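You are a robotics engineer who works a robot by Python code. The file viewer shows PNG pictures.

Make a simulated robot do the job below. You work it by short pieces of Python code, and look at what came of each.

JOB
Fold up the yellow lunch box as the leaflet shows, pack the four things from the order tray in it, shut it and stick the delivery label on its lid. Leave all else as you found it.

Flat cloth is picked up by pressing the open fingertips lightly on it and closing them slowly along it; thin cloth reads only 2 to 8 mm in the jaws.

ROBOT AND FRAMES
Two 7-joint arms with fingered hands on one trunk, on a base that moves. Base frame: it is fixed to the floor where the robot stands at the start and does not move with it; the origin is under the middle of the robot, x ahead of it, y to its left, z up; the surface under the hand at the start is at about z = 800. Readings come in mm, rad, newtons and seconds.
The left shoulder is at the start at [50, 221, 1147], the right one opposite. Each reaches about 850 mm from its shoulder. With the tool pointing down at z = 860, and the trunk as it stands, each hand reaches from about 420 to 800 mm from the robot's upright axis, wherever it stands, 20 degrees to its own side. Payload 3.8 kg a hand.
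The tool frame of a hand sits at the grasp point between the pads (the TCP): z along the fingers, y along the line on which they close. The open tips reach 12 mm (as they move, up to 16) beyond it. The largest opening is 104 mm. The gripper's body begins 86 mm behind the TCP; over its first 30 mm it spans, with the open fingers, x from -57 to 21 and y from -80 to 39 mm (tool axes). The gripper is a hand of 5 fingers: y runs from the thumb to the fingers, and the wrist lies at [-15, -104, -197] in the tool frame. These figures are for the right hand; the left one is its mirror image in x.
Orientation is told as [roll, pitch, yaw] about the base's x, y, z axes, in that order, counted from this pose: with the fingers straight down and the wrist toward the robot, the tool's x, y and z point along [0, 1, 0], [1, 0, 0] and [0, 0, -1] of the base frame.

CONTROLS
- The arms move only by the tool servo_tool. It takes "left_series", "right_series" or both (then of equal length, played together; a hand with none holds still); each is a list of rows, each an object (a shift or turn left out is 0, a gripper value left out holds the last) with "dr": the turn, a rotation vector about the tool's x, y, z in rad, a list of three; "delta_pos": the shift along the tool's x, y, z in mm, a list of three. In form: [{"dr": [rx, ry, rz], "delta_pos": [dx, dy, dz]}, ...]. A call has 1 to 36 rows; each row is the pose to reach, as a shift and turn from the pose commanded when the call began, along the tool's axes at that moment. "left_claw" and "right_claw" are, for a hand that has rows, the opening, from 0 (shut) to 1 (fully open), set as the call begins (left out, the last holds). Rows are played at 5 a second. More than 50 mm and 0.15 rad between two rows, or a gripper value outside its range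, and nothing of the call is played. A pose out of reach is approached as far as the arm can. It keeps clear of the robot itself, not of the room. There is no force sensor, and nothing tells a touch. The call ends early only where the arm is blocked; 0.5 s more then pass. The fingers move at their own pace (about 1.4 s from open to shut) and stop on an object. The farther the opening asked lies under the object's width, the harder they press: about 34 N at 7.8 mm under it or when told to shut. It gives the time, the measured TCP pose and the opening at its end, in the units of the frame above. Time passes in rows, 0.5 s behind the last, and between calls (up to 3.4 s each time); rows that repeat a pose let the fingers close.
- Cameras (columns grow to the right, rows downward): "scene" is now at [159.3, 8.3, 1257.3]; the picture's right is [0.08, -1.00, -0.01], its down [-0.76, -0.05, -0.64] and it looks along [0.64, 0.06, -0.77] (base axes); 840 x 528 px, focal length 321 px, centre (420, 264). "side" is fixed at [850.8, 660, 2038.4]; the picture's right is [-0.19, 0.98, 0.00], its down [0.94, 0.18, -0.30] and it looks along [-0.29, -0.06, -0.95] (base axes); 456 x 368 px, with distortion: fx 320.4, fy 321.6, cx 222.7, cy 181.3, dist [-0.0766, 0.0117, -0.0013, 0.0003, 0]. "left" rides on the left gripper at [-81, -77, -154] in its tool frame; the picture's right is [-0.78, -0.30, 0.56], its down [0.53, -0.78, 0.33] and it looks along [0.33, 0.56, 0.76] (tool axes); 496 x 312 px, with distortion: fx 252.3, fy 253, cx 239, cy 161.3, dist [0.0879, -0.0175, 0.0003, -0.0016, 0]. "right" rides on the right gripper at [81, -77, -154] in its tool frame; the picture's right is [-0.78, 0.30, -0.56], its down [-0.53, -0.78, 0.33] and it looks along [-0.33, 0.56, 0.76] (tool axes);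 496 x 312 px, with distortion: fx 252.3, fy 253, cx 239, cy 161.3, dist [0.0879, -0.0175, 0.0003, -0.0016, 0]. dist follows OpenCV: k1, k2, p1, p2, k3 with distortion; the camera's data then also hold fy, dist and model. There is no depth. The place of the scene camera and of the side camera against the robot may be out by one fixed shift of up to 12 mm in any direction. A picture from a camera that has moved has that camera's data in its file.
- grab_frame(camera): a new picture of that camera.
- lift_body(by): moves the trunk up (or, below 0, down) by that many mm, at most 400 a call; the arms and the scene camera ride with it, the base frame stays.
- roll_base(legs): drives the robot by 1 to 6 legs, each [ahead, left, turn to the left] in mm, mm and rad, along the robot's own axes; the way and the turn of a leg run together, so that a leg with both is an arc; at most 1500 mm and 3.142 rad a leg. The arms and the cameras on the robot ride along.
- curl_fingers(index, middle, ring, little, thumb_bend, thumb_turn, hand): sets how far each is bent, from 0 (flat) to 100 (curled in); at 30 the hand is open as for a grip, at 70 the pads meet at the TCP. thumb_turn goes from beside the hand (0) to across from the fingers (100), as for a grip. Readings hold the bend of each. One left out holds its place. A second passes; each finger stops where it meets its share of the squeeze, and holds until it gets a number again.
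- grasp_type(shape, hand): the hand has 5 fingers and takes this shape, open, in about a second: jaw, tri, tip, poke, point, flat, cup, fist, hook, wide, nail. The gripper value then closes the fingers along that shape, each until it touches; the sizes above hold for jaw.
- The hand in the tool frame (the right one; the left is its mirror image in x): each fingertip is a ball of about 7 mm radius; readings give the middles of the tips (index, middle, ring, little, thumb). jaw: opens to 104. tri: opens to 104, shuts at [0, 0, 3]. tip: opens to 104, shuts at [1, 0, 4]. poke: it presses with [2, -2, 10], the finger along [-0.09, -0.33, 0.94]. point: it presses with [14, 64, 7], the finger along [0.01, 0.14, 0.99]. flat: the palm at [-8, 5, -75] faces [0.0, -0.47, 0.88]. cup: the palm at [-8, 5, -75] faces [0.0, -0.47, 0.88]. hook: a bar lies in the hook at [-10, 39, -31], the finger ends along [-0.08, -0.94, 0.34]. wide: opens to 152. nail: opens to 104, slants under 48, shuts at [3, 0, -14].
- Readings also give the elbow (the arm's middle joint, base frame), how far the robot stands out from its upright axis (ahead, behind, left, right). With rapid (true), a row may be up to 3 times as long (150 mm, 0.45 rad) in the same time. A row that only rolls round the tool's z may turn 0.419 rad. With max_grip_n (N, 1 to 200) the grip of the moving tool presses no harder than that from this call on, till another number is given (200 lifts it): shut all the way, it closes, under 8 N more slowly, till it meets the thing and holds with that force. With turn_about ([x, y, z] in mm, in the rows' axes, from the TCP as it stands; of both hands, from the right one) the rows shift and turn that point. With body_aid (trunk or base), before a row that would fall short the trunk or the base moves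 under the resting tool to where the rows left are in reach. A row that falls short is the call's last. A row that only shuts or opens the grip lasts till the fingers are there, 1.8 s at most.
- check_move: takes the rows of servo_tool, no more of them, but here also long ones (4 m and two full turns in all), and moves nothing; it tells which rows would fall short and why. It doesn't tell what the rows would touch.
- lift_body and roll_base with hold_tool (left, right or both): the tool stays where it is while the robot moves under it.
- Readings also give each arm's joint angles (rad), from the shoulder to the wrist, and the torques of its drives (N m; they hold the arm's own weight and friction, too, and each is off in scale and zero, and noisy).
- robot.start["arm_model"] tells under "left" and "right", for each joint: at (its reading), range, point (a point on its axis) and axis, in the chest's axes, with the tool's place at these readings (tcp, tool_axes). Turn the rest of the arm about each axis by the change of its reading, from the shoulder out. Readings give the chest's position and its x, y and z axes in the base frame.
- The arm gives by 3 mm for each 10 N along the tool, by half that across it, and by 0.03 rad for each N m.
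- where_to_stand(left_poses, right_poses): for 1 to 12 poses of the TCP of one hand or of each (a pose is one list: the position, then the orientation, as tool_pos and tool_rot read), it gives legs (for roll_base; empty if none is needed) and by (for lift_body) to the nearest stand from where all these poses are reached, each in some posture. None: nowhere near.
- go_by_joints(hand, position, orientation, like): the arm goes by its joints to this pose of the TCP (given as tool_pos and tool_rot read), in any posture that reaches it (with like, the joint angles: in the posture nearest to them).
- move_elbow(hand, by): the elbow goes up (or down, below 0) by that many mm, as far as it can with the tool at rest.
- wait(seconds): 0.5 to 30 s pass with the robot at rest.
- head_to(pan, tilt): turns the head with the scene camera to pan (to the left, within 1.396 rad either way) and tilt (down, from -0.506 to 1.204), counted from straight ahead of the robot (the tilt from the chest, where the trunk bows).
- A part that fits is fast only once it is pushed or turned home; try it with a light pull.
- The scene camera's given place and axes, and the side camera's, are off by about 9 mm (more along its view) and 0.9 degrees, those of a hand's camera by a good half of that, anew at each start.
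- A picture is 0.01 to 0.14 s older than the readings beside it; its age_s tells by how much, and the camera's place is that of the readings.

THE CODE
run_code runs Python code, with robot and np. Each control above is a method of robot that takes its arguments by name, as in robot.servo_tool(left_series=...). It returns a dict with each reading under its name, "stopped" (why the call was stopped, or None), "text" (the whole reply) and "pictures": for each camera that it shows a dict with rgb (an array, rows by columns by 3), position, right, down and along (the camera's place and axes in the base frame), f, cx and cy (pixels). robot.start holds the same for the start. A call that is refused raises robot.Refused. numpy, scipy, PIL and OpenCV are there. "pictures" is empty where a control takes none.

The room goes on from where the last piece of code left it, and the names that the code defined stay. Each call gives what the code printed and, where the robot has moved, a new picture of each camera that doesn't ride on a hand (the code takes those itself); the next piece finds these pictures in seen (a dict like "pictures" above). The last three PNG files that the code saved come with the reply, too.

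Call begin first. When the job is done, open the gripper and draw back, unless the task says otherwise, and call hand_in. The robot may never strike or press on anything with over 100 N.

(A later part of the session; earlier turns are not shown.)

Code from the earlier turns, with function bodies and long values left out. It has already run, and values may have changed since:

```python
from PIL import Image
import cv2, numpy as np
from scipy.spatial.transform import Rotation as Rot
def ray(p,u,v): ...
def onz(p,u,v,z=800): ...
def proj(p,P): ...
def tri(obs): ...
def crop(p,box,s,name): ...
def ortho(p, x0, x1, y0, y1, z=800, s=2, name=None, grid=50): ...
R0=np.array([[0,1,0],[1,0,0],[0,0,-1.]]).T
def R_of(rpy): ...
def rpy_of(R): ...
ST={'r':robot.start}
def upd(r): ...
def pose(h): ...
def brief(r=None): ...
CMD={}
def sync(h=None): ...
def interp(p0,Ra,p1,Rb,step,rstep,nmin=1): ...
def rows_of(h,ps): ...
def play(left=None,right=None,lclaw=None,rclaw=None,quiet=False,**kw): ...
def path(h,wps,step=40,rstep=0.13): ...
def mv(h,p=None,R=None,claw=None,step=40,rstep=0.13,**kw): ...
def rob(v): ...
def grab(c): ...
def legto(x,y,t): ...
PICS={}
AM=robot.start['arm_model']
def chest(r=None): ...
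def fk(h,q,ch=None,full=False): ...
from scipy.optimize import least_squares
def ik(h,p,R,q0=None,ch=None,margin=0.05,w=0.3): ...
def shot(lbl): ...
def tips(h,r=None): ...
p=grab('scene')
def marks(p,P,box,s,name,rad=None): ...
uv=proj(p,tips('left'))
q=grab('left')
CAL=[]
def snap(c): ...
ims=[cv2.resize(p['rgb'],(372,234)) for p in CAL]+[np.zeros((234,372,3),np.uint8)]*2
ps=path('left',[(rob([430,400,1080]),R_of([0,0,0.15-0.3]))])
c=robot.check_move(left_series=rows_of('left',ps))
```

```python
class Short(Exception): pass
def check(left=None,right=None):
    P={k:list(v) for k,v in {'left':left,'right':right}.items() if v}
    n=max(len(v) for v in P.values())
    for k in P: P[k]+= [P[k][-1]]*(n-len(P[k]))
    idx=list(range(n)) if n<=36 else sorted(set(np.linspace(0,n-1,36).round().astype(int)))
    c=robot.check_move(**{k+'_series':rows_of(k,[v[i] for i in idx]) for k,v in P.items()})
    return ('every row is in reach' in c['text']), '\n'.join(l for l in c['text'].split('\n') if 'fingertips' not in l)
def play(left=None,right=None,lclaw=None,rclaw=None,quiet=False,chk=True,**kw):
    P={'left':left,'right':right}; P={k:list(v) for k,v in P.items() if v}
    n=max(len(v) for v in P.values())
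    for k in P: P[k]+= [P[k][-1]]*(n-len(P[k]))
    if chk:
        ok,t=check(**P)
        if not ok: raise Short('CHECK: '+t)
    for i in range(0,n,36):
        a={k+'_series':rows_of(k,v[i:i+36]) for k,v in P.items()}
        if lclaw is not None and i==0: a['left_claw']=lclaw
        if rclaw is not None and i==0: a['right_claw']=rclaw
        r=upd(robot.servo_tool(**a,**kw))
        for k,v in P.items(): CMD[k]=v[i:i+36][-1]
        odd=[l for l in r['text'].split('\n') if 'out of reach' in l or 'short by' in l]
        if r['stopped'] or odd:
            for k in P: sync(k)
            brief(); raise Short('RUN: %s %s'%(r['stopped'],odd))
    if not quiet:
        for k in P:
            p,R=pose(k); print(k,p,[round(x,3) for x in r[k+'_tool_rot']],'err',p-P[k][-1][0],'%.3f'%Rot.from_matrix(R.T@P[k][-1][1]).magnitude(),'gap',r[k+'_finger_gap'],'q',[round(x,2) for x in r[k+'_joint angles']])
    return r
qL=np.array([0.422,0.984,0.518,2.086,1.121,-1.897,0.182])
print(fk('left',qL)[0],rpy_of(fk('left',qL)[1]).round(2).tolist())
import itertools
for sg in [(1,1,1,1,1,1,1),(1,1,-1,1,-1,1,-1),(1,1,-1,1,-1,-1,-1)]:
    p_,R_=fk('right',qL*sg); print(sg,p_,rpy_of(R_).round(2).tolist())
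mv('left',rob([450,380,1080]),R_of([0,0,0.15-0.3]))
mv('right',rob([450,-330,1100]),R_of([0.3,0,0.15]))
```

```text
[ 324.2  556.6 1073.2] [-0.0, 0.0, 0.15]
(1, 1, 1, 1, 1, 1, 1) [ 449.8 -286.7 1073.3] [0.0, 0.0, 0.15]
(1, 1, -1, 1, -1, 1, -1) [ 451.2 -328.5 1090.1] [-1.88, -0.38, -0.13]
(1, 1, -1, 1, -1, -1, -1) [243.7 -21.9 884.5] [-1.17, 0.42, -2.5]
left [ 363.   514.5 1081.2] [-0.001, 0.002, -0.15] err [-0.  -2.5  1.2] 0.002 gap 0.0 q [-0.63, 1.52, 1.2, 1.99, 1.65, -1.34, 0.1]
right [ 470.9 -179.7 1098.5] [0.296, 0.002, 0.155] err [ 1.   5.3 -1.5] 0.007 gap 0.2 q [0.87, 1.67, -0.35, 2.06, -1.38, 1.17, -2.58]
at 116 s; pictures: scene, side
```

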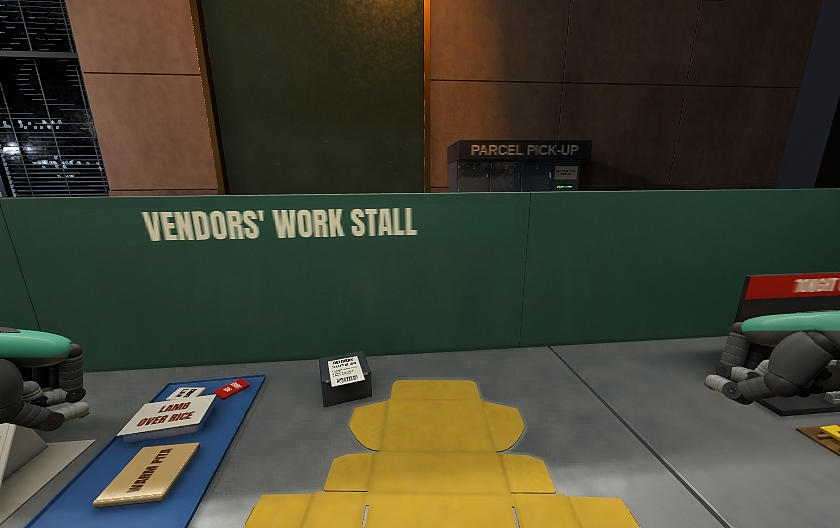

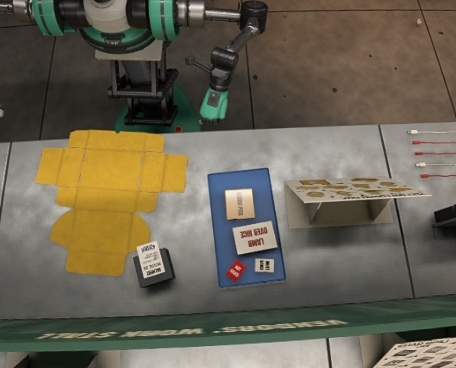

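```python
def gbj(h,p,R,like=None):
    a={} if like is None else {'like':[float(x) for x in like]}
    r=upd(robot.go_by_joints(hand=h,position=[float(x) for x in p],orientation=[float(x) for x in rpy_of(R)],**a)); sync(h)
    print(h,r['stopped'],r[h+'_tool_pos'],r[h+'_tool_rot'],r[h+'_joint angles']); return r
gbj('right',rob([450,-380,1100]),R_of([0,0,0.45]),[-0.63,1.52,1.2,1.99,1.65,-1.34,0.1])
CAL.append(dict(PICS['hi'],cam='scene'));CAL.append(dict(PICS['lo'],cam='scene'))
for pan,tilt in[(0,0.8),(0.6,0.6),(-0.6,0.6),(0.1,1.15),(-0.1,0.45)]:
    upd(robot.head_to(pan=pan,tilt=tilt)); CAL.append(snap('scene'))
upd(robot.lift_body(by=-180,hold_tool='both'))
for pan,tilt in[(0.5,0.5),(-0.5,0.5),(0,0.9),(0,0.3)]:
    upd(robot.head_to(pan=pan,tilt=tilt)); CAL.append(snap('scene'))
upd(robot.lift_body(by=180,hold_tool='both')); upd(robot.head_to(pan=0,tilt=0.75)); sync(); brief()
```

```text
right None [477.9, -234.7, 1098.9] [-0.004, 0.002, 0.449] [-0.147, 1.548, 0.757, 1.953, 1.667, -1.37, 0.098]
t 143.3 stopped None base [-24.7, 73.6, 0.151]
  left [363.9, 513.9, 1079.4] [-0.001, 0.002, -0.148] gap 0.0 fist elbow [-34.6, 590.1, 1148.1]
  right [477.6, -234.0, 1098.1] [-0.004, 0.002, 0.449] gap 0.2 fist elbow [126.3, -423.6, 1154.8]
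at 143 s; pictures: scene, side
```

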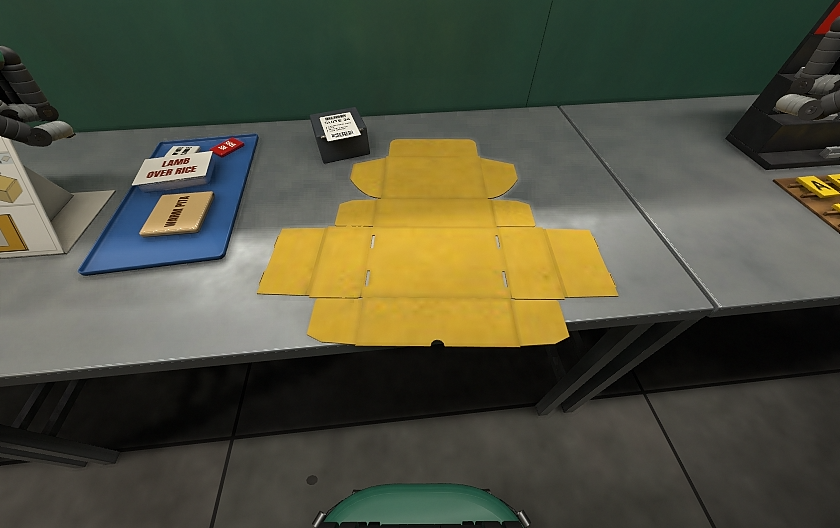

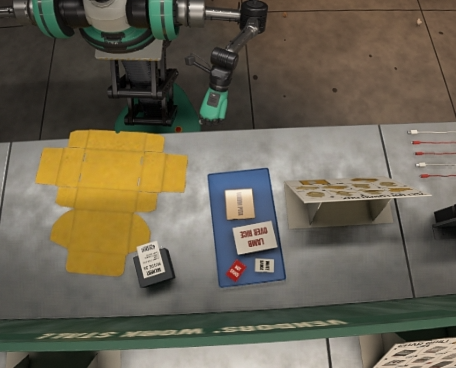

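```python
FE=np.array([(545,437),(391,415),(631,-169),(475,-189),(537,251),(449,239),(572,12),(484,0),(347,102),(328,295),(383,-92),(638,340),(694,-50),(779,358),(839,-27),(900,283),(930,72),(395,315),(453,-92),(565,338),(623,-68),(663,280),(697,20)],float)
def yel(rgb):
    a=rgb.astype(np.float32); return np.clip(((a[...,0]+a[...,1])/2-a[...,2])/(a.sum(-1)/3+30),0,1.0)
def patch(p,c,hw,z=801,s=2):
    g=np.arange(-hw*s,hw*s+1)/s; X,Y=np.meshgrid(c[0]+g,c[1]+g,indexing='ij')
    P=np.c_[X.ravel(),Y.ravel(),np.full(X.size,z)]
    if ((P-p['position'])@p['along']).min()<50: return None
    d=(P-p['position']); 
    if (np.abs(d@p['right']/(d@p['along']))>1.4).any(): return None
    uv=proj(p,P).reshape(X.shape+(2,)).astype(np.float32); H,W=p['rgb'].shape[:2]
    if uv[...,0].min()<0 or uv[...,1].min()<0 or uv[...,0].max()>W-1 or uv[...,1].max()>H-1: return None
    if 'yel' not in p: p['yel']=yel(p['rgb'])
    return cv2.GaussianBlur(cv2.remap(p['yel'],uv[...,0],uv[...,1],cv2.INTER_LINEAR),(0,0),2.5)
ref=dict(PICS['lo']); OBS=[]
for i,p in enumerate(CAL):
    n=0
    for j,c in enumerate(FE):
        T=patch(ref,c,20); I=patch(p,c,34)
        if I is None: continue
        m=cv2.matchTemplate(I,T,cv2.TM_CCOEFF_NORMED); a,b=np.unravel_index(m.argmax(),m.shape)
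        if m.max()>0.88 and 0<a<m.shape[0]-1 and 0<b<m.shape[1]-1:
            OBS.append((i,j,proj(p,[c[0]+a/2-14,c[1]+b/2-14,801])[0])); n+=1
    print(p['cam'][0],n,end='; ')
def corr(p,e):
    A=np.array([p['right'],p['down'],p['along']]).T; U,_,V=np.linalg.svd(A); A=U@V
    B=A@Rot.from_rotvec(e[3:]).as_matrix(); q=dict(p)
    q['position']=p['position']+A@e[:3]; q['right'],q['down'],q['along']=B.T; return q
cams=['scene','left','right']
def res(x):
    E={c:x[6*k:6*k+6] for k,c in enumerate(cams)}; z=x[18]; P=np.c_[x[19:].reshape(-1,2),np.full(len(FE),z)]
    Q=[corr(p,E[p['cam']]) for p in CAL]
    r=[proj(Q[i],P[j])[0]-uv for i,j,uv in OBS]
    return np.r_[np.ravel(r),np.concatenate([np.r_[E[c][:3]/6,E[c][3:]/0.012] for c in cams]),(P[:,:2]-FE).ravel()/50]
s=least_squares(res,np.r_[np.zeros(18),801,FE.ravel()],loss='soft_l1',x_scale='jac')
ECAM={c:s.x[6*k:6*k+6] for k,c in enumerate(cams)}
print(); 
for c in cams: print(c,ECAM[c][:3],np.degrees(ECAM[c][3:]).round(2).tolist())
print('z',s.x[18],'rms',np.sqrt(np.mean(s.fun[:2*len(OBS)]**2)),np.median(np.abs(s.fun[:2*len(OBS)])))
print((s.x[19:].reshape(-1,2)-FE).T)
```

```text
l 11; l 10; l 14; l 7; l 8; l 7; l 15; r 10; r 11; r 13; r 5; r 8; r 6; r 11; s 23; s 23; s 23; s 18; s 19; s 17; s 23; s 12; s 11; s 5; s 20; 
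scene [  1.8  -3.  -12. ] [-0.21, 0.07, 0.57]
left [ 3.2 -1.3 -2.6] [0.3, -0.21, 0.2]
right [ 3.9  1.2 -6.9] [-0.32, -0.13, -0.03]
z 805.0339562064885 rms 0.6935409955441013 0.2555453897365112
[[ 2.5 -0.2 -5.1 -6.6  0.7 -1.8 -2.3 -4.3 -4.8 -2.9 -6.1  2.2 -2.5  3.7 -1.3  3.6 -0.  -1.1 -5.   1.3 -3.   2.1 -1.6]
 [ 2.9  4.2 -7.2 -7.  -0.9 -0.2 -5.5 -5.2 -1.9  2.2 -6.2 -0.3 -6.9 -1.6 -7.6 -3.9 -7.4  1.8 -6.   0.4 -6.3 -1.9 -5.3]]
at 143 s; pictures: none, as the robot has not moved
```

```python
def snap(c):
    p=grab(c); p['cam']=c
    return corr(p,ECAM[c]) if c in ECAM else p
def orthoF(p,org,yaw,u0,u1,v0,v1,z,s=2,name=None,grid=50):
    us=u1-np.arange(int((u1-u0)*s))/s; vs=v1-np.arange(int((v1-v0)*s))/s
    U,V=np.meshgrid(us,vs,indexing='ij'); c,sn=np.cos(yaw),np.sin(yaw)
    X=org[0]+c*U-sn*V; Y=org[1]+sn*U+c*V
    uv=proj(p,np.c_[X.ravel(),Y.ravel(),np.full(X.size,z)]).reshape(X.shape+(2,)).astype(np.float32)
    im=cv2.remap(p['rgb'],uv[...,0],uv[...,1],cv2.INTER_CUBIC)
    if grid:
        for x in range(int(np.ceil(u0/grid)*grid),int(u1)+1,grid):
            r=int((u1-x)*s); cv2.putText(im,str(x),(2,r+4),0,0.4,(255,255,255),1)
            for y in range(int(np.ceil(v0/grid)*grid),int(v1)+1,grid):
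                cv2.drawMarker(im,(int((v1-y)*s),r),(0,0,255),0,5,1)
        for y in range(int(np.ceil(v0/grid)*grid),int(v1)+1,grid):
            c=int((v1-y)*s); cv2.putText(im,str(y),(c-12,12),0,0.4,(255,255,255),1)
    if name: Image.fromarray(im).save(name)
    return im
Pf=s.x[19:].reshape(-1,2)
org=Pf[4:8].mean(0); d=(Pf[0]+Pf[1]-Pf[2]-Pf[3]); yaw=np.arctan2(-d[0],d[1]); print(org,yaw)
ims=[orthoF(corr(CAL[i],ECAM['scene']),org,yaw,-200,450,-340,340,805,s=2,grid=0).astype(float) for i in (14,15,16,20,24)]
orthoF(corr(CAL[15],ECAM['scene']),org,yaw,-200,450,-340,340,805,s=2,name='a.png')
upd(robot.grasp_type(shape='poke',hand='right'))
mv('right',[600,-240,850],R_of([0,0,0.45]))
for z in (826,820,817,815,813,811,809,807):
    r=mv('right',[600,-240,z],step=10,quiet=True); print(z,r['right_tool_pos'],tips('right')[0],r['right_fingertips'][0],r['right_joint torques'])
mv('right',[600,-240,850])
```

```text
[508.6 122.6] 0.12603304664804652
right [ 602.7 -239.7  853. ] [0.004, -0.003, 0.451] err [2.7 0.3 3. ] 0.005 gap 0.2 q [-0.92, 2.02, 0.6, 1.49, 2.01, -0.45, -0.23]
826 [602.8, -239.2, 826.8] [ 602.9 -236.6  824. ] [2.3, 1.2, 2.8] [12.41, 4.75, 6.69, -1.76, 0.3, 0.65, 0.07]
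820 [602.5, -238.4, 821.8] [ 602.6 -235.8  819. ] [2.3, 1.2, 2.8] [12.61, 3.85, 6.4, -1.84, 0.3, 0.62, 0.05]
817 [601.6, -237.9, 820.0] [ 601.7 -235.3  817.2] [2.3, 1.2, 2.8] [12.34, 4.41, 6.72, -2.2, 0.37, 0.66, 0.03]
815 [600.2, -238.7, 816.9] [ 600.3 -236.1  814.1] [2.3, 1.2, 2.8] [12.21, 4.33, 6.94, -2.37, 0.39, 0.64, -0.01]
813 [600.6, -238.4, 816.5] [ 600.7 -235.8  813.7] [2.3, 1.2, 2.8] [12.19, 3.54, 6.43, -1.77, 0.29, 0.68, 0.04]
811 [599.5, -238.9, 813.6] [ 599.6 -236.3  810.8] [2.3, 1.2, 2.8] [12.94, 3.54, 6.48, -1.71, 0.29, 0.67, 0.06]
809 [600.7, -239.3, 810.6] [ 601.6 -236.8  808.2] [1.8, 1.9, 2.4] [12.27, 3.25, 5.98, -1.88, 0.27, 0.44, 0.06]
807 [599.9, -237.9, 810.9] [ 597.8 -236.6  808.1] [2.1, -1.3, 2.8] [11.27, 3.14, 5.53, -1.83, 0.31, 0.36, -0.03]
right [ 601.5 -240.4  852.5] [0.004, -0.004, 0.449] err [ 1.5 -0.4  2.5] 0.006 gap 0.2 q [-0.91, 2.02, 0.56, 1.5, 2.03, -0.43, -0.24]
at 153 s; pictures: scene, side, a.png
```

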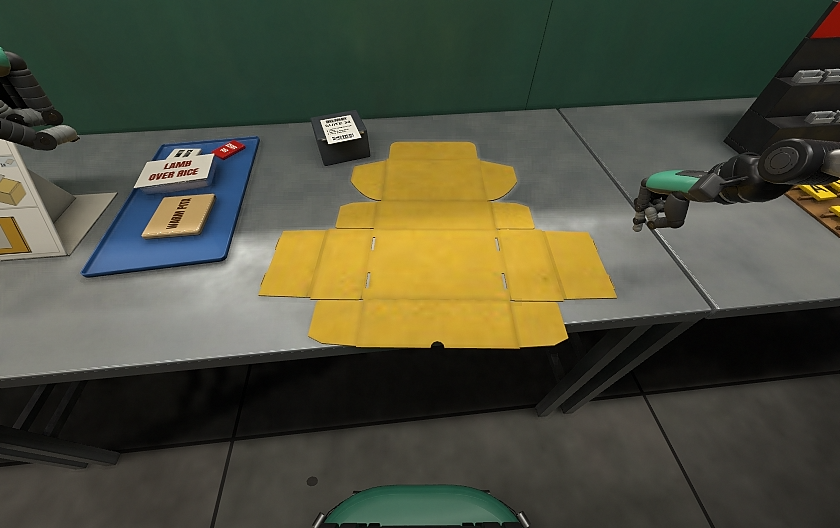

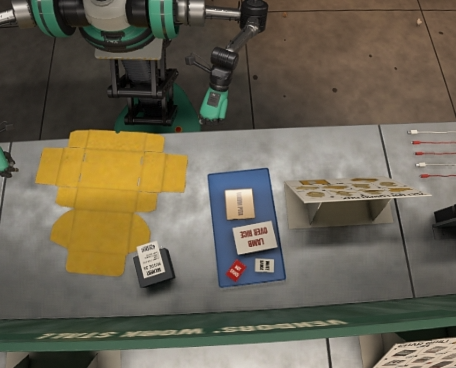

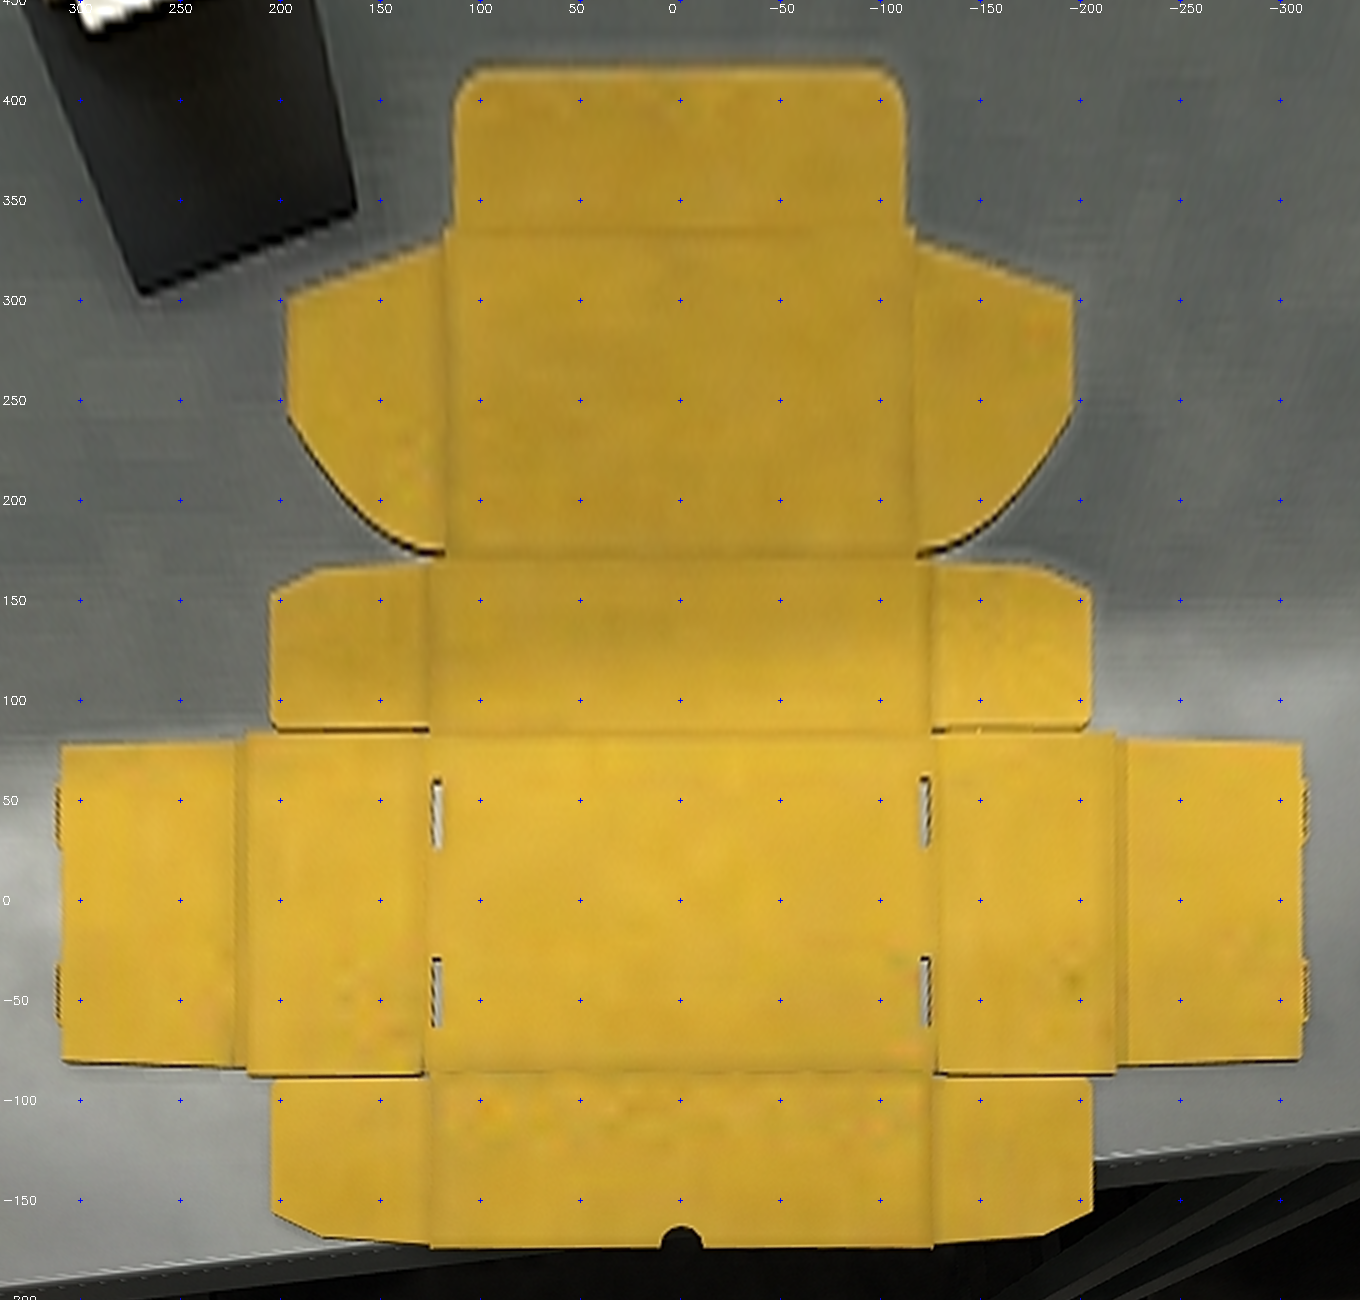

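```python
def res2(x): return np.r_[res(x),(x[18]-803)/0.05]
s=least_squares(res2,s.x,loss='soft_l1',x_scale='jac')
def res3(x): return res(np.r_[x[:18],803,x[18:]])
s3=least_squares(res3,np.r_[s.x[:18],s.x[19:]],loss='soft_l1',x_scale='jac')
ECAM={c:s3.x[6*k:6*k+6] for k,c in enumerate(cams)}
for c in cams: print(c,ECAM[c][:3],np.degrees(ECAM[c][3:]).round(2).tolist())
print(np.median(np.abs(s3.fun[:2*len(OBS)])))
Pf=s3.x[18:].reshape(-1,2); org=Pf[4:8].mean(0); d=(Pf[0]+Pf[1]-Pf[2]-Pf[3]); yaw=np.arctan2(-d[0],d[1]); print(org,yaw,np.linalg.norm(d)/2)
mv('right',[560,-150,980],R_of([0,0,0.9]))
mv('right',rob([470,-20,1080]),R_of([0,0,0.15+1.5]))
upd(robot.head_to(pan=0,tilt=0.25))
def curl(h,*a,**k):
    k.update(dict(zip(['index','middle','ring','little','thumb_bend','thumb_turn'],a)))
    return upd(robot.curl_fingers(hand=h,**{x:y for x,y in k.items() if y is not None}))
ims=[];FD=[]
def shot(lbl):
    p=snap('scene'); r=ST['r']; FD.append((lbl,p,r))
    im=marks(p,tips('right'),(270,170,600,420),1.2,None); cv2.putText(im,lbl,(5,290),0,0.6,(255,255,255),2); ims.append(im)
    print(lbl,r['right_bend'],r['right_fingertips'])
for a in [(0,0,0,0,0,0),(15,15,15,15,0,50),(30,30,30,30,0,100),(45,45,45,45,30,0),(60,60,60,60,30,50),(80,80,80,80,0,0),(0,100,100,100,0,0),(15,100,100,100,60,0),(30,100,100,100,100,0),(15,15,100,100,100,30),(0,0,0,0,100,100),(0,0,0,0,60,100)]:
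    curl('right',*a); upd(robot.wait(seconds=0.5)); shot(str(a))
Image.fromarray(np.vstack([np.hstack(ims[i:i+4]) for i in (0,4,8)])).save('a.png')
```

```text
scene [  1.9  -2.1 -11.2] [-0.21, 0.07, 0.57]
left [ 3.2 -1.1 -1.5] [0.27, -0.22, 0.23]
right [ 4.3  1.6 -5.9] [-0.34, -0.15, -0.03]
0.2552135605022272
[509.1 122.5] 0.1259432594591082 621.8720394207963
right [ 560.7 -147.4  985.2] [0.003, -0.004, 0.905] err [0.7 2.6 5.2] 0.007 gap 0.2 q [-0.67, 2.01, 0.69, 1.65, 2.2, -0.81, -0.56]
right [ 444.3  122.7 1082.8] [0.001, -0.007, 1.651] err [ 1.3 -1.8  2.8] 0.007 gap 0.2 q [-0.81, 2.51, 1.15, 1.68, 2.47, -0.98, -0.72]
(0, 0, 0, 0, 0, 0) [32.0, 50.0, 59.0, 67.0, 16.0, 55.0] [[8.3, 57.3, 3.7], [-10.2, 37.2, -6.4], [-28.4, 29.0, -13.8], [-47.9, 20.4, -25.4], [65.0, -70.1, -23.3]]
(15, 15, 15, 15, 0, 50) [15.0, 17.0, 21.0, 36.0, 5.0, 47.0] [[9.0, 79.3, -7.9], [-11.3, 82.4, -1.7], [-29.1, 71.4, -5.8], [-46.2, 52.5, -19.8], [72.0, -71.7, -30.4]]
(30, 30, 30, 30, 0, 100) [30.0, 30.0, 30.0, 30.0, 0.0, 98.0] [[6.5, 59.5, 3.4], [-10.7, 59.1, 4.0], [-28.1, 60.2, 0.0], [-44.4, 56.5, -18.8], [1.6, -78.2, -6.9]]
(45, 45, 45, 45, 30, 0) [45.0, 45.0, 45.0, 46.0, 33.0, 37.0] [[7.3, 39.7, 3.8], [-10.6, 40.3, 3.6], [-27.4, 39.8, 0.0], [-45.5, 41.0, -11.8], [84.4, -51.1, -33.0]]
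(60, 60, 60, 60, 30, 50) [59.0, 60.0, 60.0, 60.0, 34.0, 50.0] [[6.3, 21.0, 3.3], [-11.2, 19.9, 4.0], [-28.0, 21.2, -0.8], [-45.5, 21.5, -11.4], [71.0, -55.1, -21.4]]
(80, 80, 80, 80, 0, 0) [80.0, 80.0, 80.0, 81.0, 0.0, 5.0] [[5.0, -11.3, -14.6], [-10.3, -10.2, -16.4], [-24.6, -10.9, -20.7], [-37.9, -11.4, -29.2], [107.4, -45.8, -89.7]]
(0, 100, 100, 100, 0, 0) [17.0, 98.0, 96.0, 97.0, 0.0, 1.0] [[10.1, 78.1, -6.8], [-9.9, -10.4, -53.8], [-23.9, -15.9, -57.0], [-34.9, -15.2, -61.5], [107.1, -46.3, -90.0]]
(15, 100, 100, 100, 60, 0) [15.0, 100.0, 100.0, 100.0, 36.0, 3.0] [[7.4, 78.0, -5.9], [-9.7, -7.8, -56.6], [-24.7, -9.0, -62.7], [-37.1, -10.0, -65.6], [95.9, 3.6, -65.7]]
(30, 100, 100, 100, 100, 0) [31.0, 100.0, 100.0, 100.0, 100.0, 55.0] [[5.7, 56.6, 3.2], [-9.7, -7.8, -56.6], [-24.7, -9.0, -62.7], [-37.1, -10.0, -65.6], [37.6, 40.6, -45.1]]
(15, 15, 100, 100, 100, 30) [14.0, 56.0, 100.0, 100.0, 100.0, 80.0] [[8.9, 80.1, -7.6], [-10.3, 32.4, -7.2], [-24.7, -9.0, -62.7], [-37.1, -10.0, -65.6], [23.8, 36.2, -36.3]]
(0, 0, 0, 0, 100, 100) [0.0, 11.0, 63.0, 70.0, 100.0, 39.0] [[12.7, 97.4, -24.3], [-11.8, 90.7, -9.4], [-27.6, 25.4, -13.6], [-42.1, 17.9, -25.9], [23.2, 36.0, -34.4]]
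(0, 0, 0, 0, 60, 100) [0.0, 0.0, 12.0, 12.0, 38.0, 39.0] [[12.7, 97.4, -24.3], [-12.1, 106.8, -19.0], [-31.0, 84.1, -14.7], [-51.6, 69.0, -31.3], [59.9, -20.1, -12.9]]
at 179 s; pictures: scene, side, a.png
```

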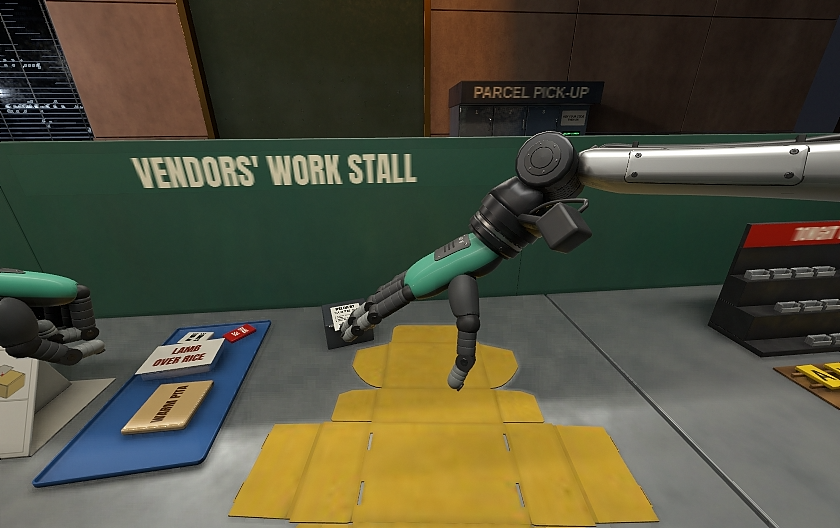

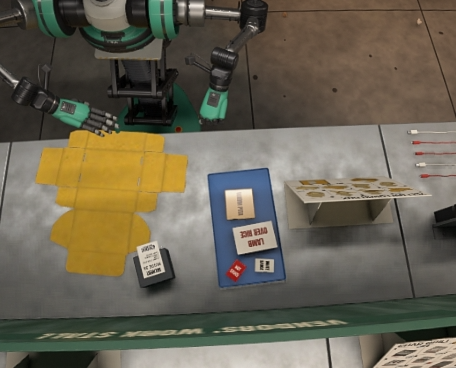

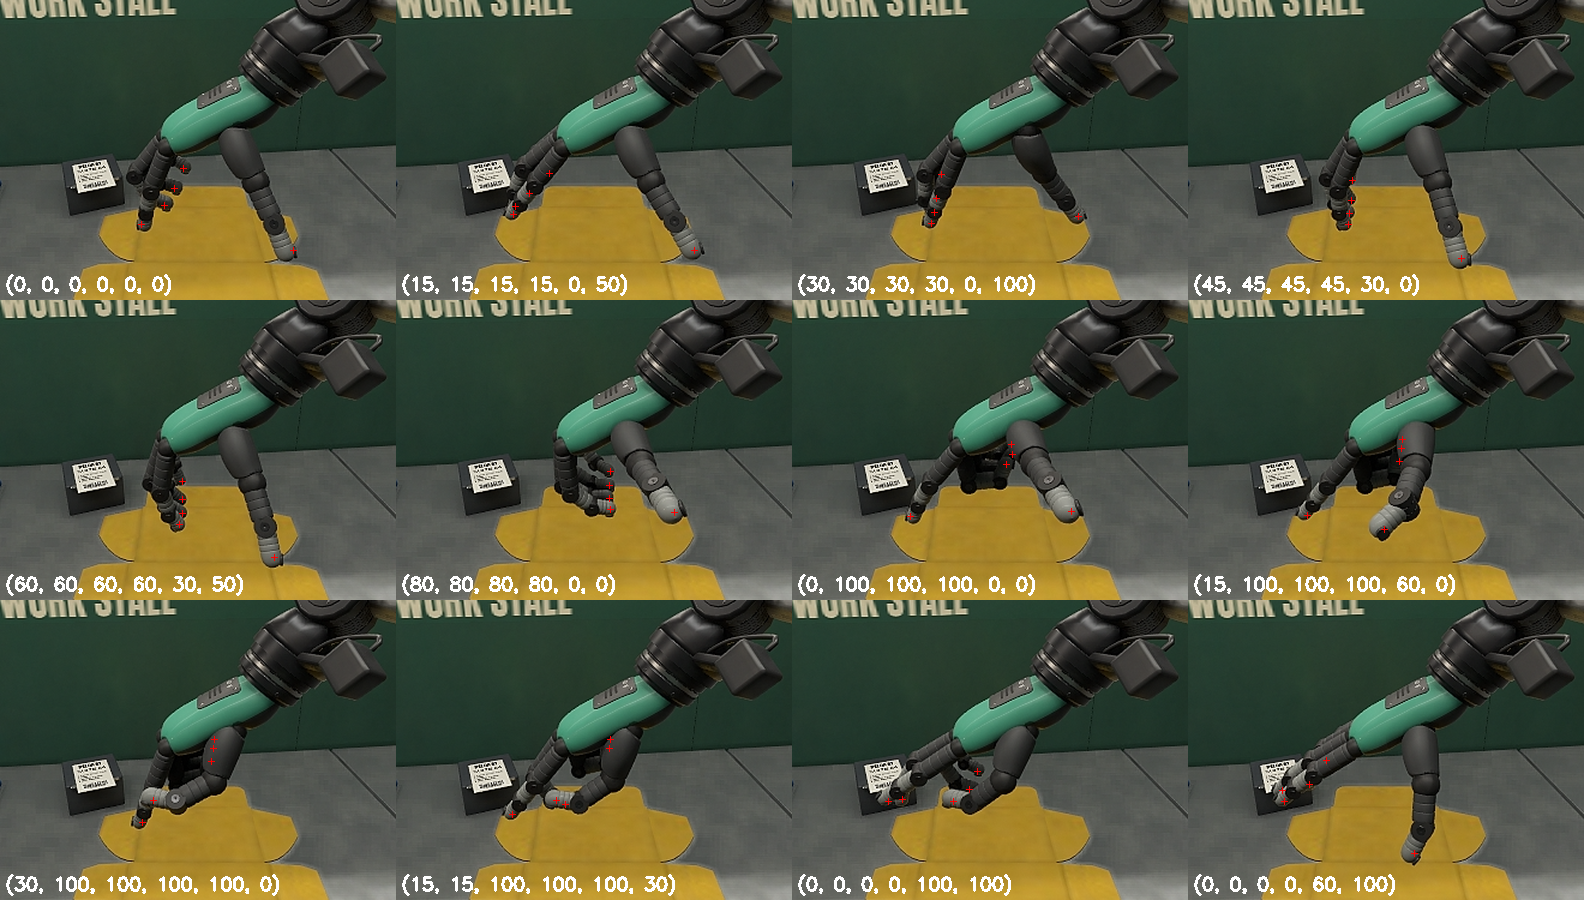

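```python
ZT=800.5
BF={'o':np.array([509.1,122.5]),'yaw':0.126}
def Rz(a): return Rot.from_euler('z',a).as_matrix()
def W(u,v=None,w=None):
    if v is None: u,v,w=u
    return np.r_[BF['o'],ZT]+Rz(BF['yaw'])@np.array([u,v,w],float)
def B(P): return (np.array(P,float)-np.r_[BF['o'],ZT])@Rz(BF['yaw'])
def RB(yaw=0,tilt=0,roll=0):
    # degrees; tilt>0 swings the fingers forward/up; roll about the hand's forward horizontal axis
    return Rz(BF['yaw']+np.radians(yaw))@Rot.from_euler('x',np.radians(roll)).as_matrix()@Rot.from_euler('y',-np.radians(tilt)).as_matrix()@R0
def loc(h,i): return np.array(ST['r'][h+'_fingertips'][i],float)
def at(l,P,R): return (np.array(P,float)-R@np.array(l,float),R)
def curl(h,*a,**k):
    k.update(dict(zip(['index','middle','ring','little','thumb_bend','thumb_turn'],a)))
    k={x:y for x,y in k.items() if y is not None}
    r=upd(robot.curl_fingers(hand=h,**k))
    for i in range(6):
        b=np.array(r[h+'_bend']); r=upd(robot.wait(seconds=0.6))
        if np.abs(np.array(r[h+'_bend'])-b).max()<=1: break
    print(h,r[h+'_bend'],r[h+'_fingertips']); return r
def base_to(x,y,t):
    x0,y0,t0=ST['r']['robot x, y, heading']; c,s_=np.cos(t0),np.sin(t0)
    upd(robot.roll_base(legs=[[float(c*(x-x0)+s_*(y-y0)),float(-s_*(x-x0)+c*(y-y0)),float(t-t0)]])); sync(); print('base',ST['r']['robot x, y, heading'],ST['r']['stopped'])
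mv('right',rob([500,-250,1050]),RB(50))
curl('right',15,100,100,100,100,0)
curl('left',20,20,100,100,100,0)
base_to(-100,45,0.126)
upd(robot.head_to(pan=0,tilt=0.7))
R=RB(-75); lL=(loc('left',0)+loc('left',1))/2
mv('left',*at(lL,W(25,20,120),R))
mv('left',*at(lL,W(25,20,25),R))
print(B(tips('left')))
```

```text
right [ 507.2  -96.8 1053.7] [0.004, -0.001, 0.996] err [-0.   1.5  3.7] 0.005 gap 110.2 q [-0.53, 1.97, 0.8, 1.84, 2.12, -0.96, -0.38]
right [15.0, 100.0, 100.0, 98.0, 100.0, 81.0] [[9.3, 78.9, -8.3], [-9.8, -6.5, -57.1], [-25.6, -9.7, -62.6], [-35.9, -11.5, -64.5], [23.7, 35.8, -35.6]]
left [20.0, 20.0, 100.0, 100.0, 100.0, 9.0] [[-8.3, 72.0, -3.7], [11.3, 75.9, 0.5], [25.3, -9.7, -63.1], [36.9, -10.1, -67.3], [-41.1, 42.8, -54.2]]
base [-101.5, 46.7, 0.124] None
left [498.4 213.1 916.4] [-0.001, 0.004, -1.188] err [-3.1 -0.3 -2. ] 0.006 gap 50.7 q [1.21, 0.38, -0.72, 1.13, 1.33, -1.45, -0.83]
left [500.2 214.8 826.7] [0.004, 0.002, -1.185] err [-1.3  1.4  3.3] 0.005 gap 50.7 q [1.09, 0.35, -0.74, 1.03, 1.29, -1.31, -0.96]
[[ 14.3  20.7  30.7]
 [ 33.2  22.2  25.6]
 [ 24.5 108.4  89.4]
 [ 35.6 111.7  93.7]
 [-24.3  40.9  80.6]]
at 200 s; pictures: scene, side
```

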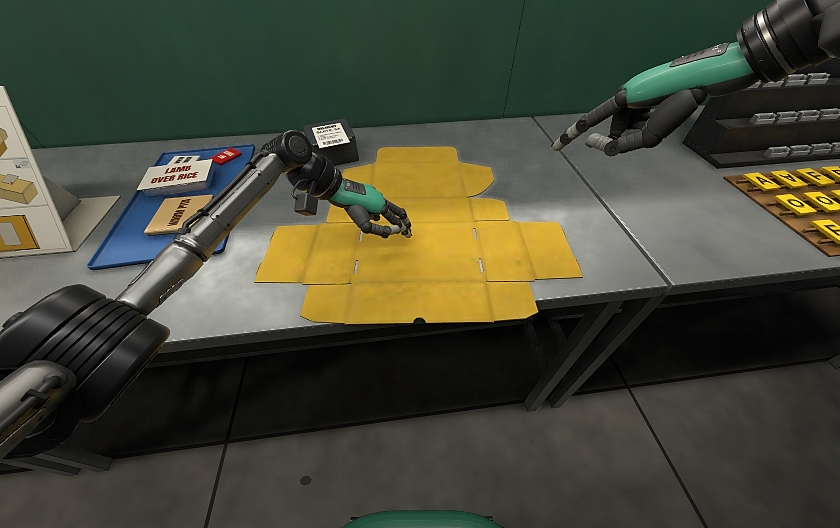

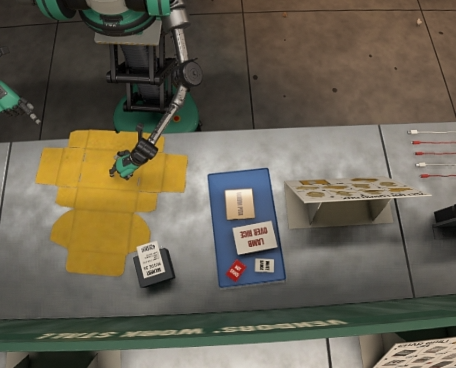

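```python
print(ST['r']['left_elbow'])
upd(robot.move_elbow(hand='left',by=150)); print(ST['r']['left_elbow'],ST['r']['left_joint angles'])
curl('left',thumb_turn=100)
R=RB(-75)
for w in (25,14,10,7,4):
    r=mv('left',*at(lL,W(40,20,w),R),step=10,quiet=True); print(w,B(tips('left')[:2]).ravel(),B(pose('left')[0])-B(CMD['left'][0]),r['left_bend'],r['left_joint torques'])
RR=RB(45); lR=loc('right',0)
mv('right',*at(lR,W(-215,-140,60),RR))
mv('right',*at(lR,W(-205,-125,-18),RR),step=20)
print(B(tips('right')),ST['r']['right_elbow'])
```

```text
[150.6, 380.8, 1002.3]
[182.0, 401.0, 1149.1] [1.772, 0.433, -2.14, 1.033, 2.581, -0.775, -1.196]
left [20.0, 20.0, 100.0, 100.0, 100.0, 19.0] [[-7.3, 72.5, -4.7], [11.3, 75.9, 0.5], [25.3, -9.7, -63.1], [36.9, -10.1, -67.3], [-34.5, 38.9, -42.7]]
25 [27.6 19.5 29.9 46.4 21.  24.7] [-2.8  0.3  2.3] [20.0, 20.0, 100.0, 100.0, 100.0, 19.0] [15.89, -0.04, 3.51, -2.49, 0.35, 0.41, 0.0]
14 [27.1 21.2 19.  46.  22.7 13.8] [-3.3  2.   2.4] [20.0, 20.0, 100.0, 100.0, 100.0, 20.0] [15.96, -0.57, 3.77, -1.98, 0.38, 0.41, -0.03]
10 [29.1 19.4 14.3 47.9 20.9  9.1] [-1.3  0.2  1.7] [20.0, 20.0, 100.0, 100.0, 100.0, 19.0] [14.99, -1.27, 3.65, -2.49, 0.48, 0.37, -0.04]
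7 [27.2 21.3 12.4 45.9 21.3  7.9] [-3.3  2.   2.7] [20.0, 20.0, 100.0, 100.0, 100.0, 19.0] [13.95, -0.83, 3.47, -1.53, 0.29, 0.3, -0.05]
4 [27.9 20.6 13.5 45.5 21.6  7.4] [-2.7  1.3  6. ] [20.0, 20.0, 100.0, 100.0, 100.0, 19.0] [11.78, -1.42, 2.48, -0.55, -0.01, 0.09, -0.06]
right [ 271.4 -112.7  850.5] [-0.004, -0.003, 0.912] err [-1.  -1.2 -1.7] 0.005 gap 37.8 q [-0.62, 1.48, 0.38, 2.45, 1.16, -0.74, 0.11]
right [281.9 -98.1 773.8] [-0.004, -0.003, 0.912] err [ 1.5 -2.8 -0.4] 0.005 gap 37.8 q [-0.99, 1.88, 0.45, 2.3, 0.66, -0.39, 0.7]
[[-204.  -127.9  -18.2]
 [-251.1 -201.8   30.4]
 [-242.2 -215.2   36. ]
 [-234.3 -223.6   40. ]
 [-245.2 -148.2    7.8]] [109.4, -428.3, 1161.0]
at 211 s; pictures: scene, side
```

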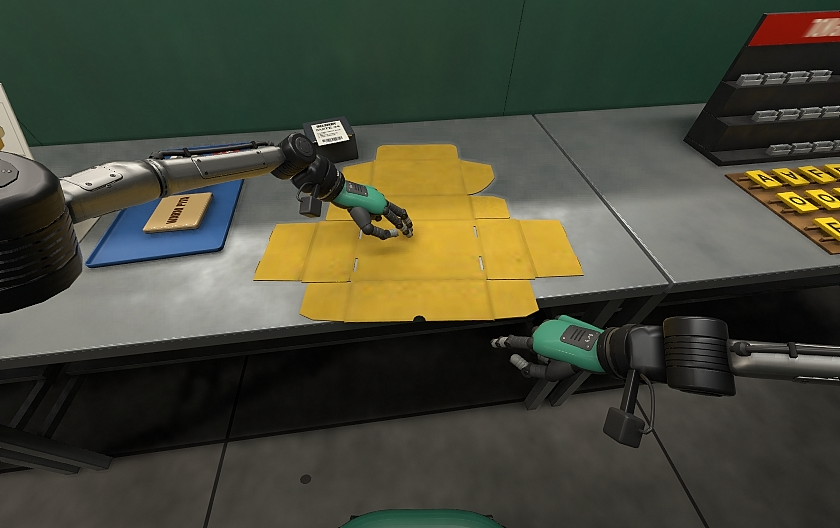

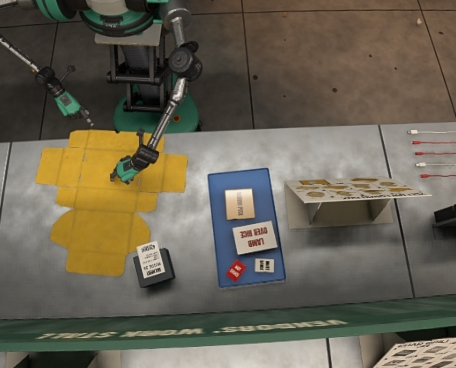

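```python
RR=RB(28,20)
mv('right',*at(lR,W(-205,-115,-18),RR),step=20)
mv('right',*at(lR,W(-160,-90,-22),RR),step=10)
def arc_front(th,r=76,off=8,v=-90):
    t=np.radians(th); return W(-85-r*np.cos(t)-off*np.sin(t),v,r*np.sin(t)-off*np.cos(t)+1)
play(right=path('right',[at(lR,arc_front(t),RR) for t in range(0,46,5)],step=8))
p=snap('scene'); crop(p,(240,130,640,400),3,'a.png')
```

```text
right [266.6 -67.6 747.3] [0.002, -0.354, 0.616] err [-0.7 -1.5 -0.4] 0.006 gap 37.8 q [-1.14, 2.5, 0.1, 2.34, -0.69, -1.14, 2.49]
Traceback (most recent call last):
  File "code21", line 4, in <module>
    mv('right',*at(lR,W(-160,-90,-22),RR),step=10)
    ~~^^^^^^^^^^^^^^^^^^^^^^^^^^^^^^^^^^^^^^^^^^^^
  File "code4", line 39, in mv
    return play(**{h:ps,h[0]+'claw':claw},**kw)
  File "code14", line 16, in play
    if not ok: raise Short('CHECK: '+t)
               ^^^^^^^^^^^^^^^^^^^^^^^^
Short: CHECK: right hand would fall short: row 5, 6 (row 5: joint 1, 2 at its end (1 is at the shoulder); short by 10.0 mm and 0.0 rad; another posture of the arm reaches the last pose; with body_aid the robot looks for a place from which the rows are in reach)
at 213 s; pictures: scene, side
```

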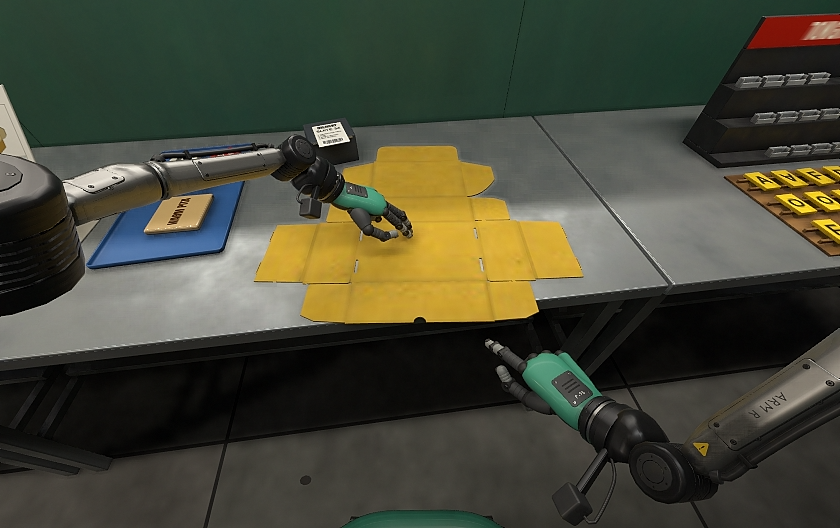

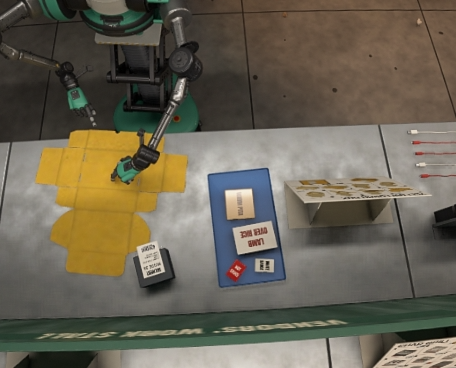

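```python
def postures(h,p,R,n=25,ch=None):
    rg=np.array(AM[h]['range']); out=[]; rs=np.random.RandomState(0)
    for i in range(n):
        q0=rg[:,0]+(rg[:,1]-rg[:,0])*(0.15+0.7*rs.rand(7))
        q,e=ik(h,p,R,q0,ch=ch,margin=0.1,w=0.5)
        if e<2:
            pts=fk(h,q,ch,True)[2]; out.append((round(float(np.min(np.c_[q-rg[:,0],rg[:,1]-q])),2),q.round(2).tolist(),pts[3].round().tolist()))
    return sorted(out,reverse=True)
for o in postures('right',*at(lR,W(-160,-90,-22),RR))[:10]: print(o)
r=upd(robot.move_elbow(hand='right',by=-150)); print(r['right_elbow'],r['right_joint angles'],r['stopped'])
```

```text
(0.29, [0.8, 1.21, -1.54, 2.23, -0.38, -0.63, 1.49], [86.0, -420.0, 1044.0])
(0.28, [0.14, 1.1, -0.83, 2.23, -0.17, -0.56, 1.05], [25.0, -415.0, 995.0])
(0.28, [0.08, 1.07, -0.75, 2.23, -0.13, -0.55, 0.97], [16.0, -412.0, 987.0])
(0.28, [0.05, 1.05, -0.71, 2.23, -0.11, -0.55, 0.93], [11.0, -410.0, 984.0])
(0.28, [-0.07, 0.98, -0.58, 2.23, -0.02, -0.54, 0.76], [-10.0, -401.0, 968.0])
(0.28, [-0.08, 0.96, -0.56, 2.23, -0.0, -0.54, 0.74], [-13.0, -399.0, 965.0])
(0.28, [-0.16, 0.88, -0.47, 2.23, 0.09, -0.54, 0.57], [-32.0, -387.0, 951.0])
(0.28, [-0.3, 0.61, -0.26, 2.23, 0.33, -0.6, 0.09], [-84.0, -337.0, 913.0])
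(0.28, [-0.3, 0.61, -0.27, 2.23, 0.32, -0.6, 0.1], [-82.0, -339.0, 914.0])
(0.28, [-0.33, 0.5, -0.21, 2.23, 0.39, -0.63, -0.07], [-100.0, -313.0, 902.0])
[229.3, -307.0, 1186.8] [-1.14, 2.503, 0.099, 2.34, -0.688, -1.134, 2.484] None
at 213 s; pictures: scene, side
```

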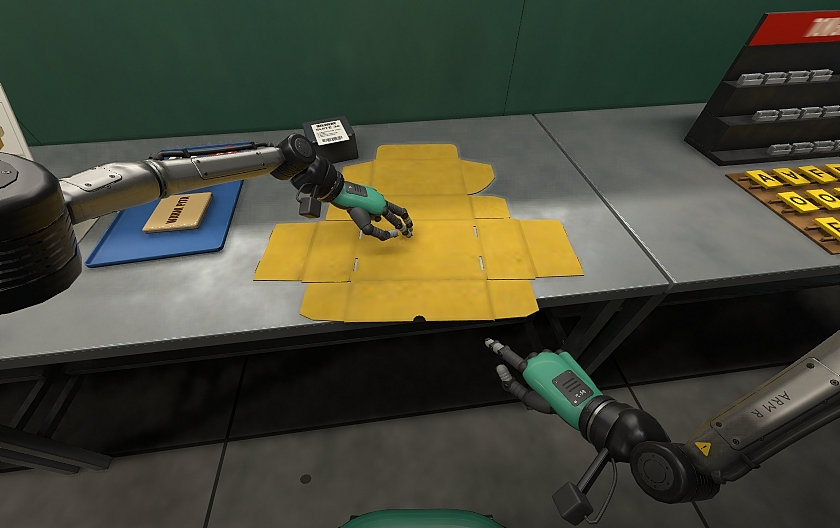

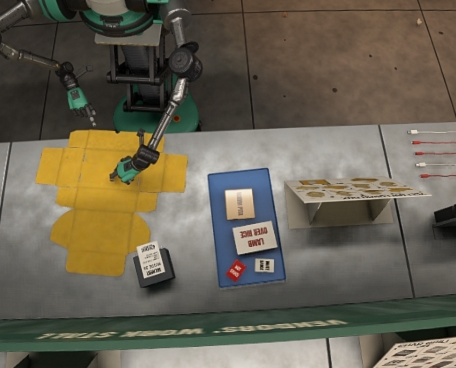

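```python
mv('right',*at(lR,W(-200,-250,220),RB(40,10)))
p_,R_=at(lR,W(-170,-200,220),RB(28,20))
for o in postures('right',p_,R_)[:5]: print(o)
q,e=ik('right',p_,R_,[0.4,0.9,-0.3,2.2,0.5,-1.0,0.3]); print(q.round(2).tolist(),e)
gbj('right',p_,R_,q)
```

```text
Traceback (most recent call last):
  File "code23", line 2, in <module>
    mv('right',*at(lR,W(-200,-250,220),RB(40,10)))
    ~~^^^^^^^^^^^^^^^^^^^^^^^^^^^^^^^^^^^^^^^^^^^^
  File "code4", line 39, in mv
    return play(**{h:ps,h[0]+'claw':claw},**kw)
  File "code14", line 16, in play
    if not ok: raise Short('CHECK: '+t)
               ^^^^^^^^^^^^^^^^^^^^^^^^
Short: CHECK: right hand would fall short: row 4, 5, 6 (row 4: joint 4 at its end (1 is at the shoulder); short by 24.0 mm and 0.017 rad; another posture of the arm reaches the last pose; with body_aid the robot looks for a place from which the rows are in reach)
at 213 s; pictures: scene, side
```

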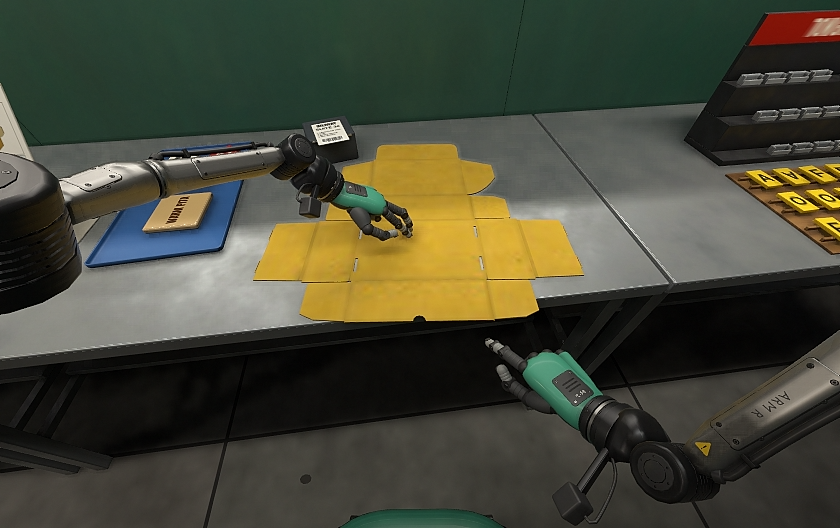

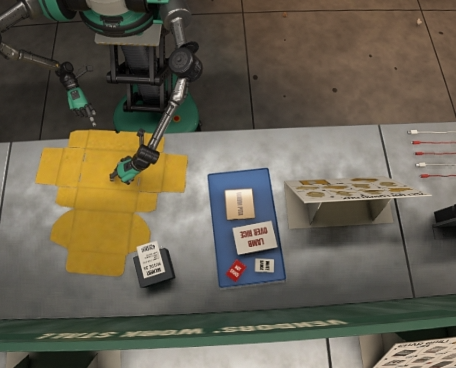

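```python
play(right=path('right',[at(lR,W(-205,-200,70),RB(45,5)),at(lR,W(-70,-230,230),RB(40,5))]))
p_,R_=at(lR,W(-60,-230,240),RB(28,15))
q,e=ik('right',p_,R_,[0.4,0.9,-0.3,2.2,0.5,-1.0,0.3]); print(q.round(2).tolist(),e)
gbj('right',p_,R_,q)
```

```text
right [ 421.6 -175.9 1016.5] [-0.001, -0.09, 0.825] err [-0.9  2.   1.1] 0.003 gap 37.8 q [-0.06, 2.07, 0.1, 1.97, -0.81, 0.61, 2.63]
[0.36, 0.97, 0.13, 2.15, 1.21, -1.27, 0.01] 0.0007429048021735935
right None [424.9, -163.9, 1012.4] [-0.002, -0.267, 0.618] [0.298, 1.23, 0.065, 2.15, 1.337, -1.035, 0.073]
at 220 s; pictures: scene, side
```

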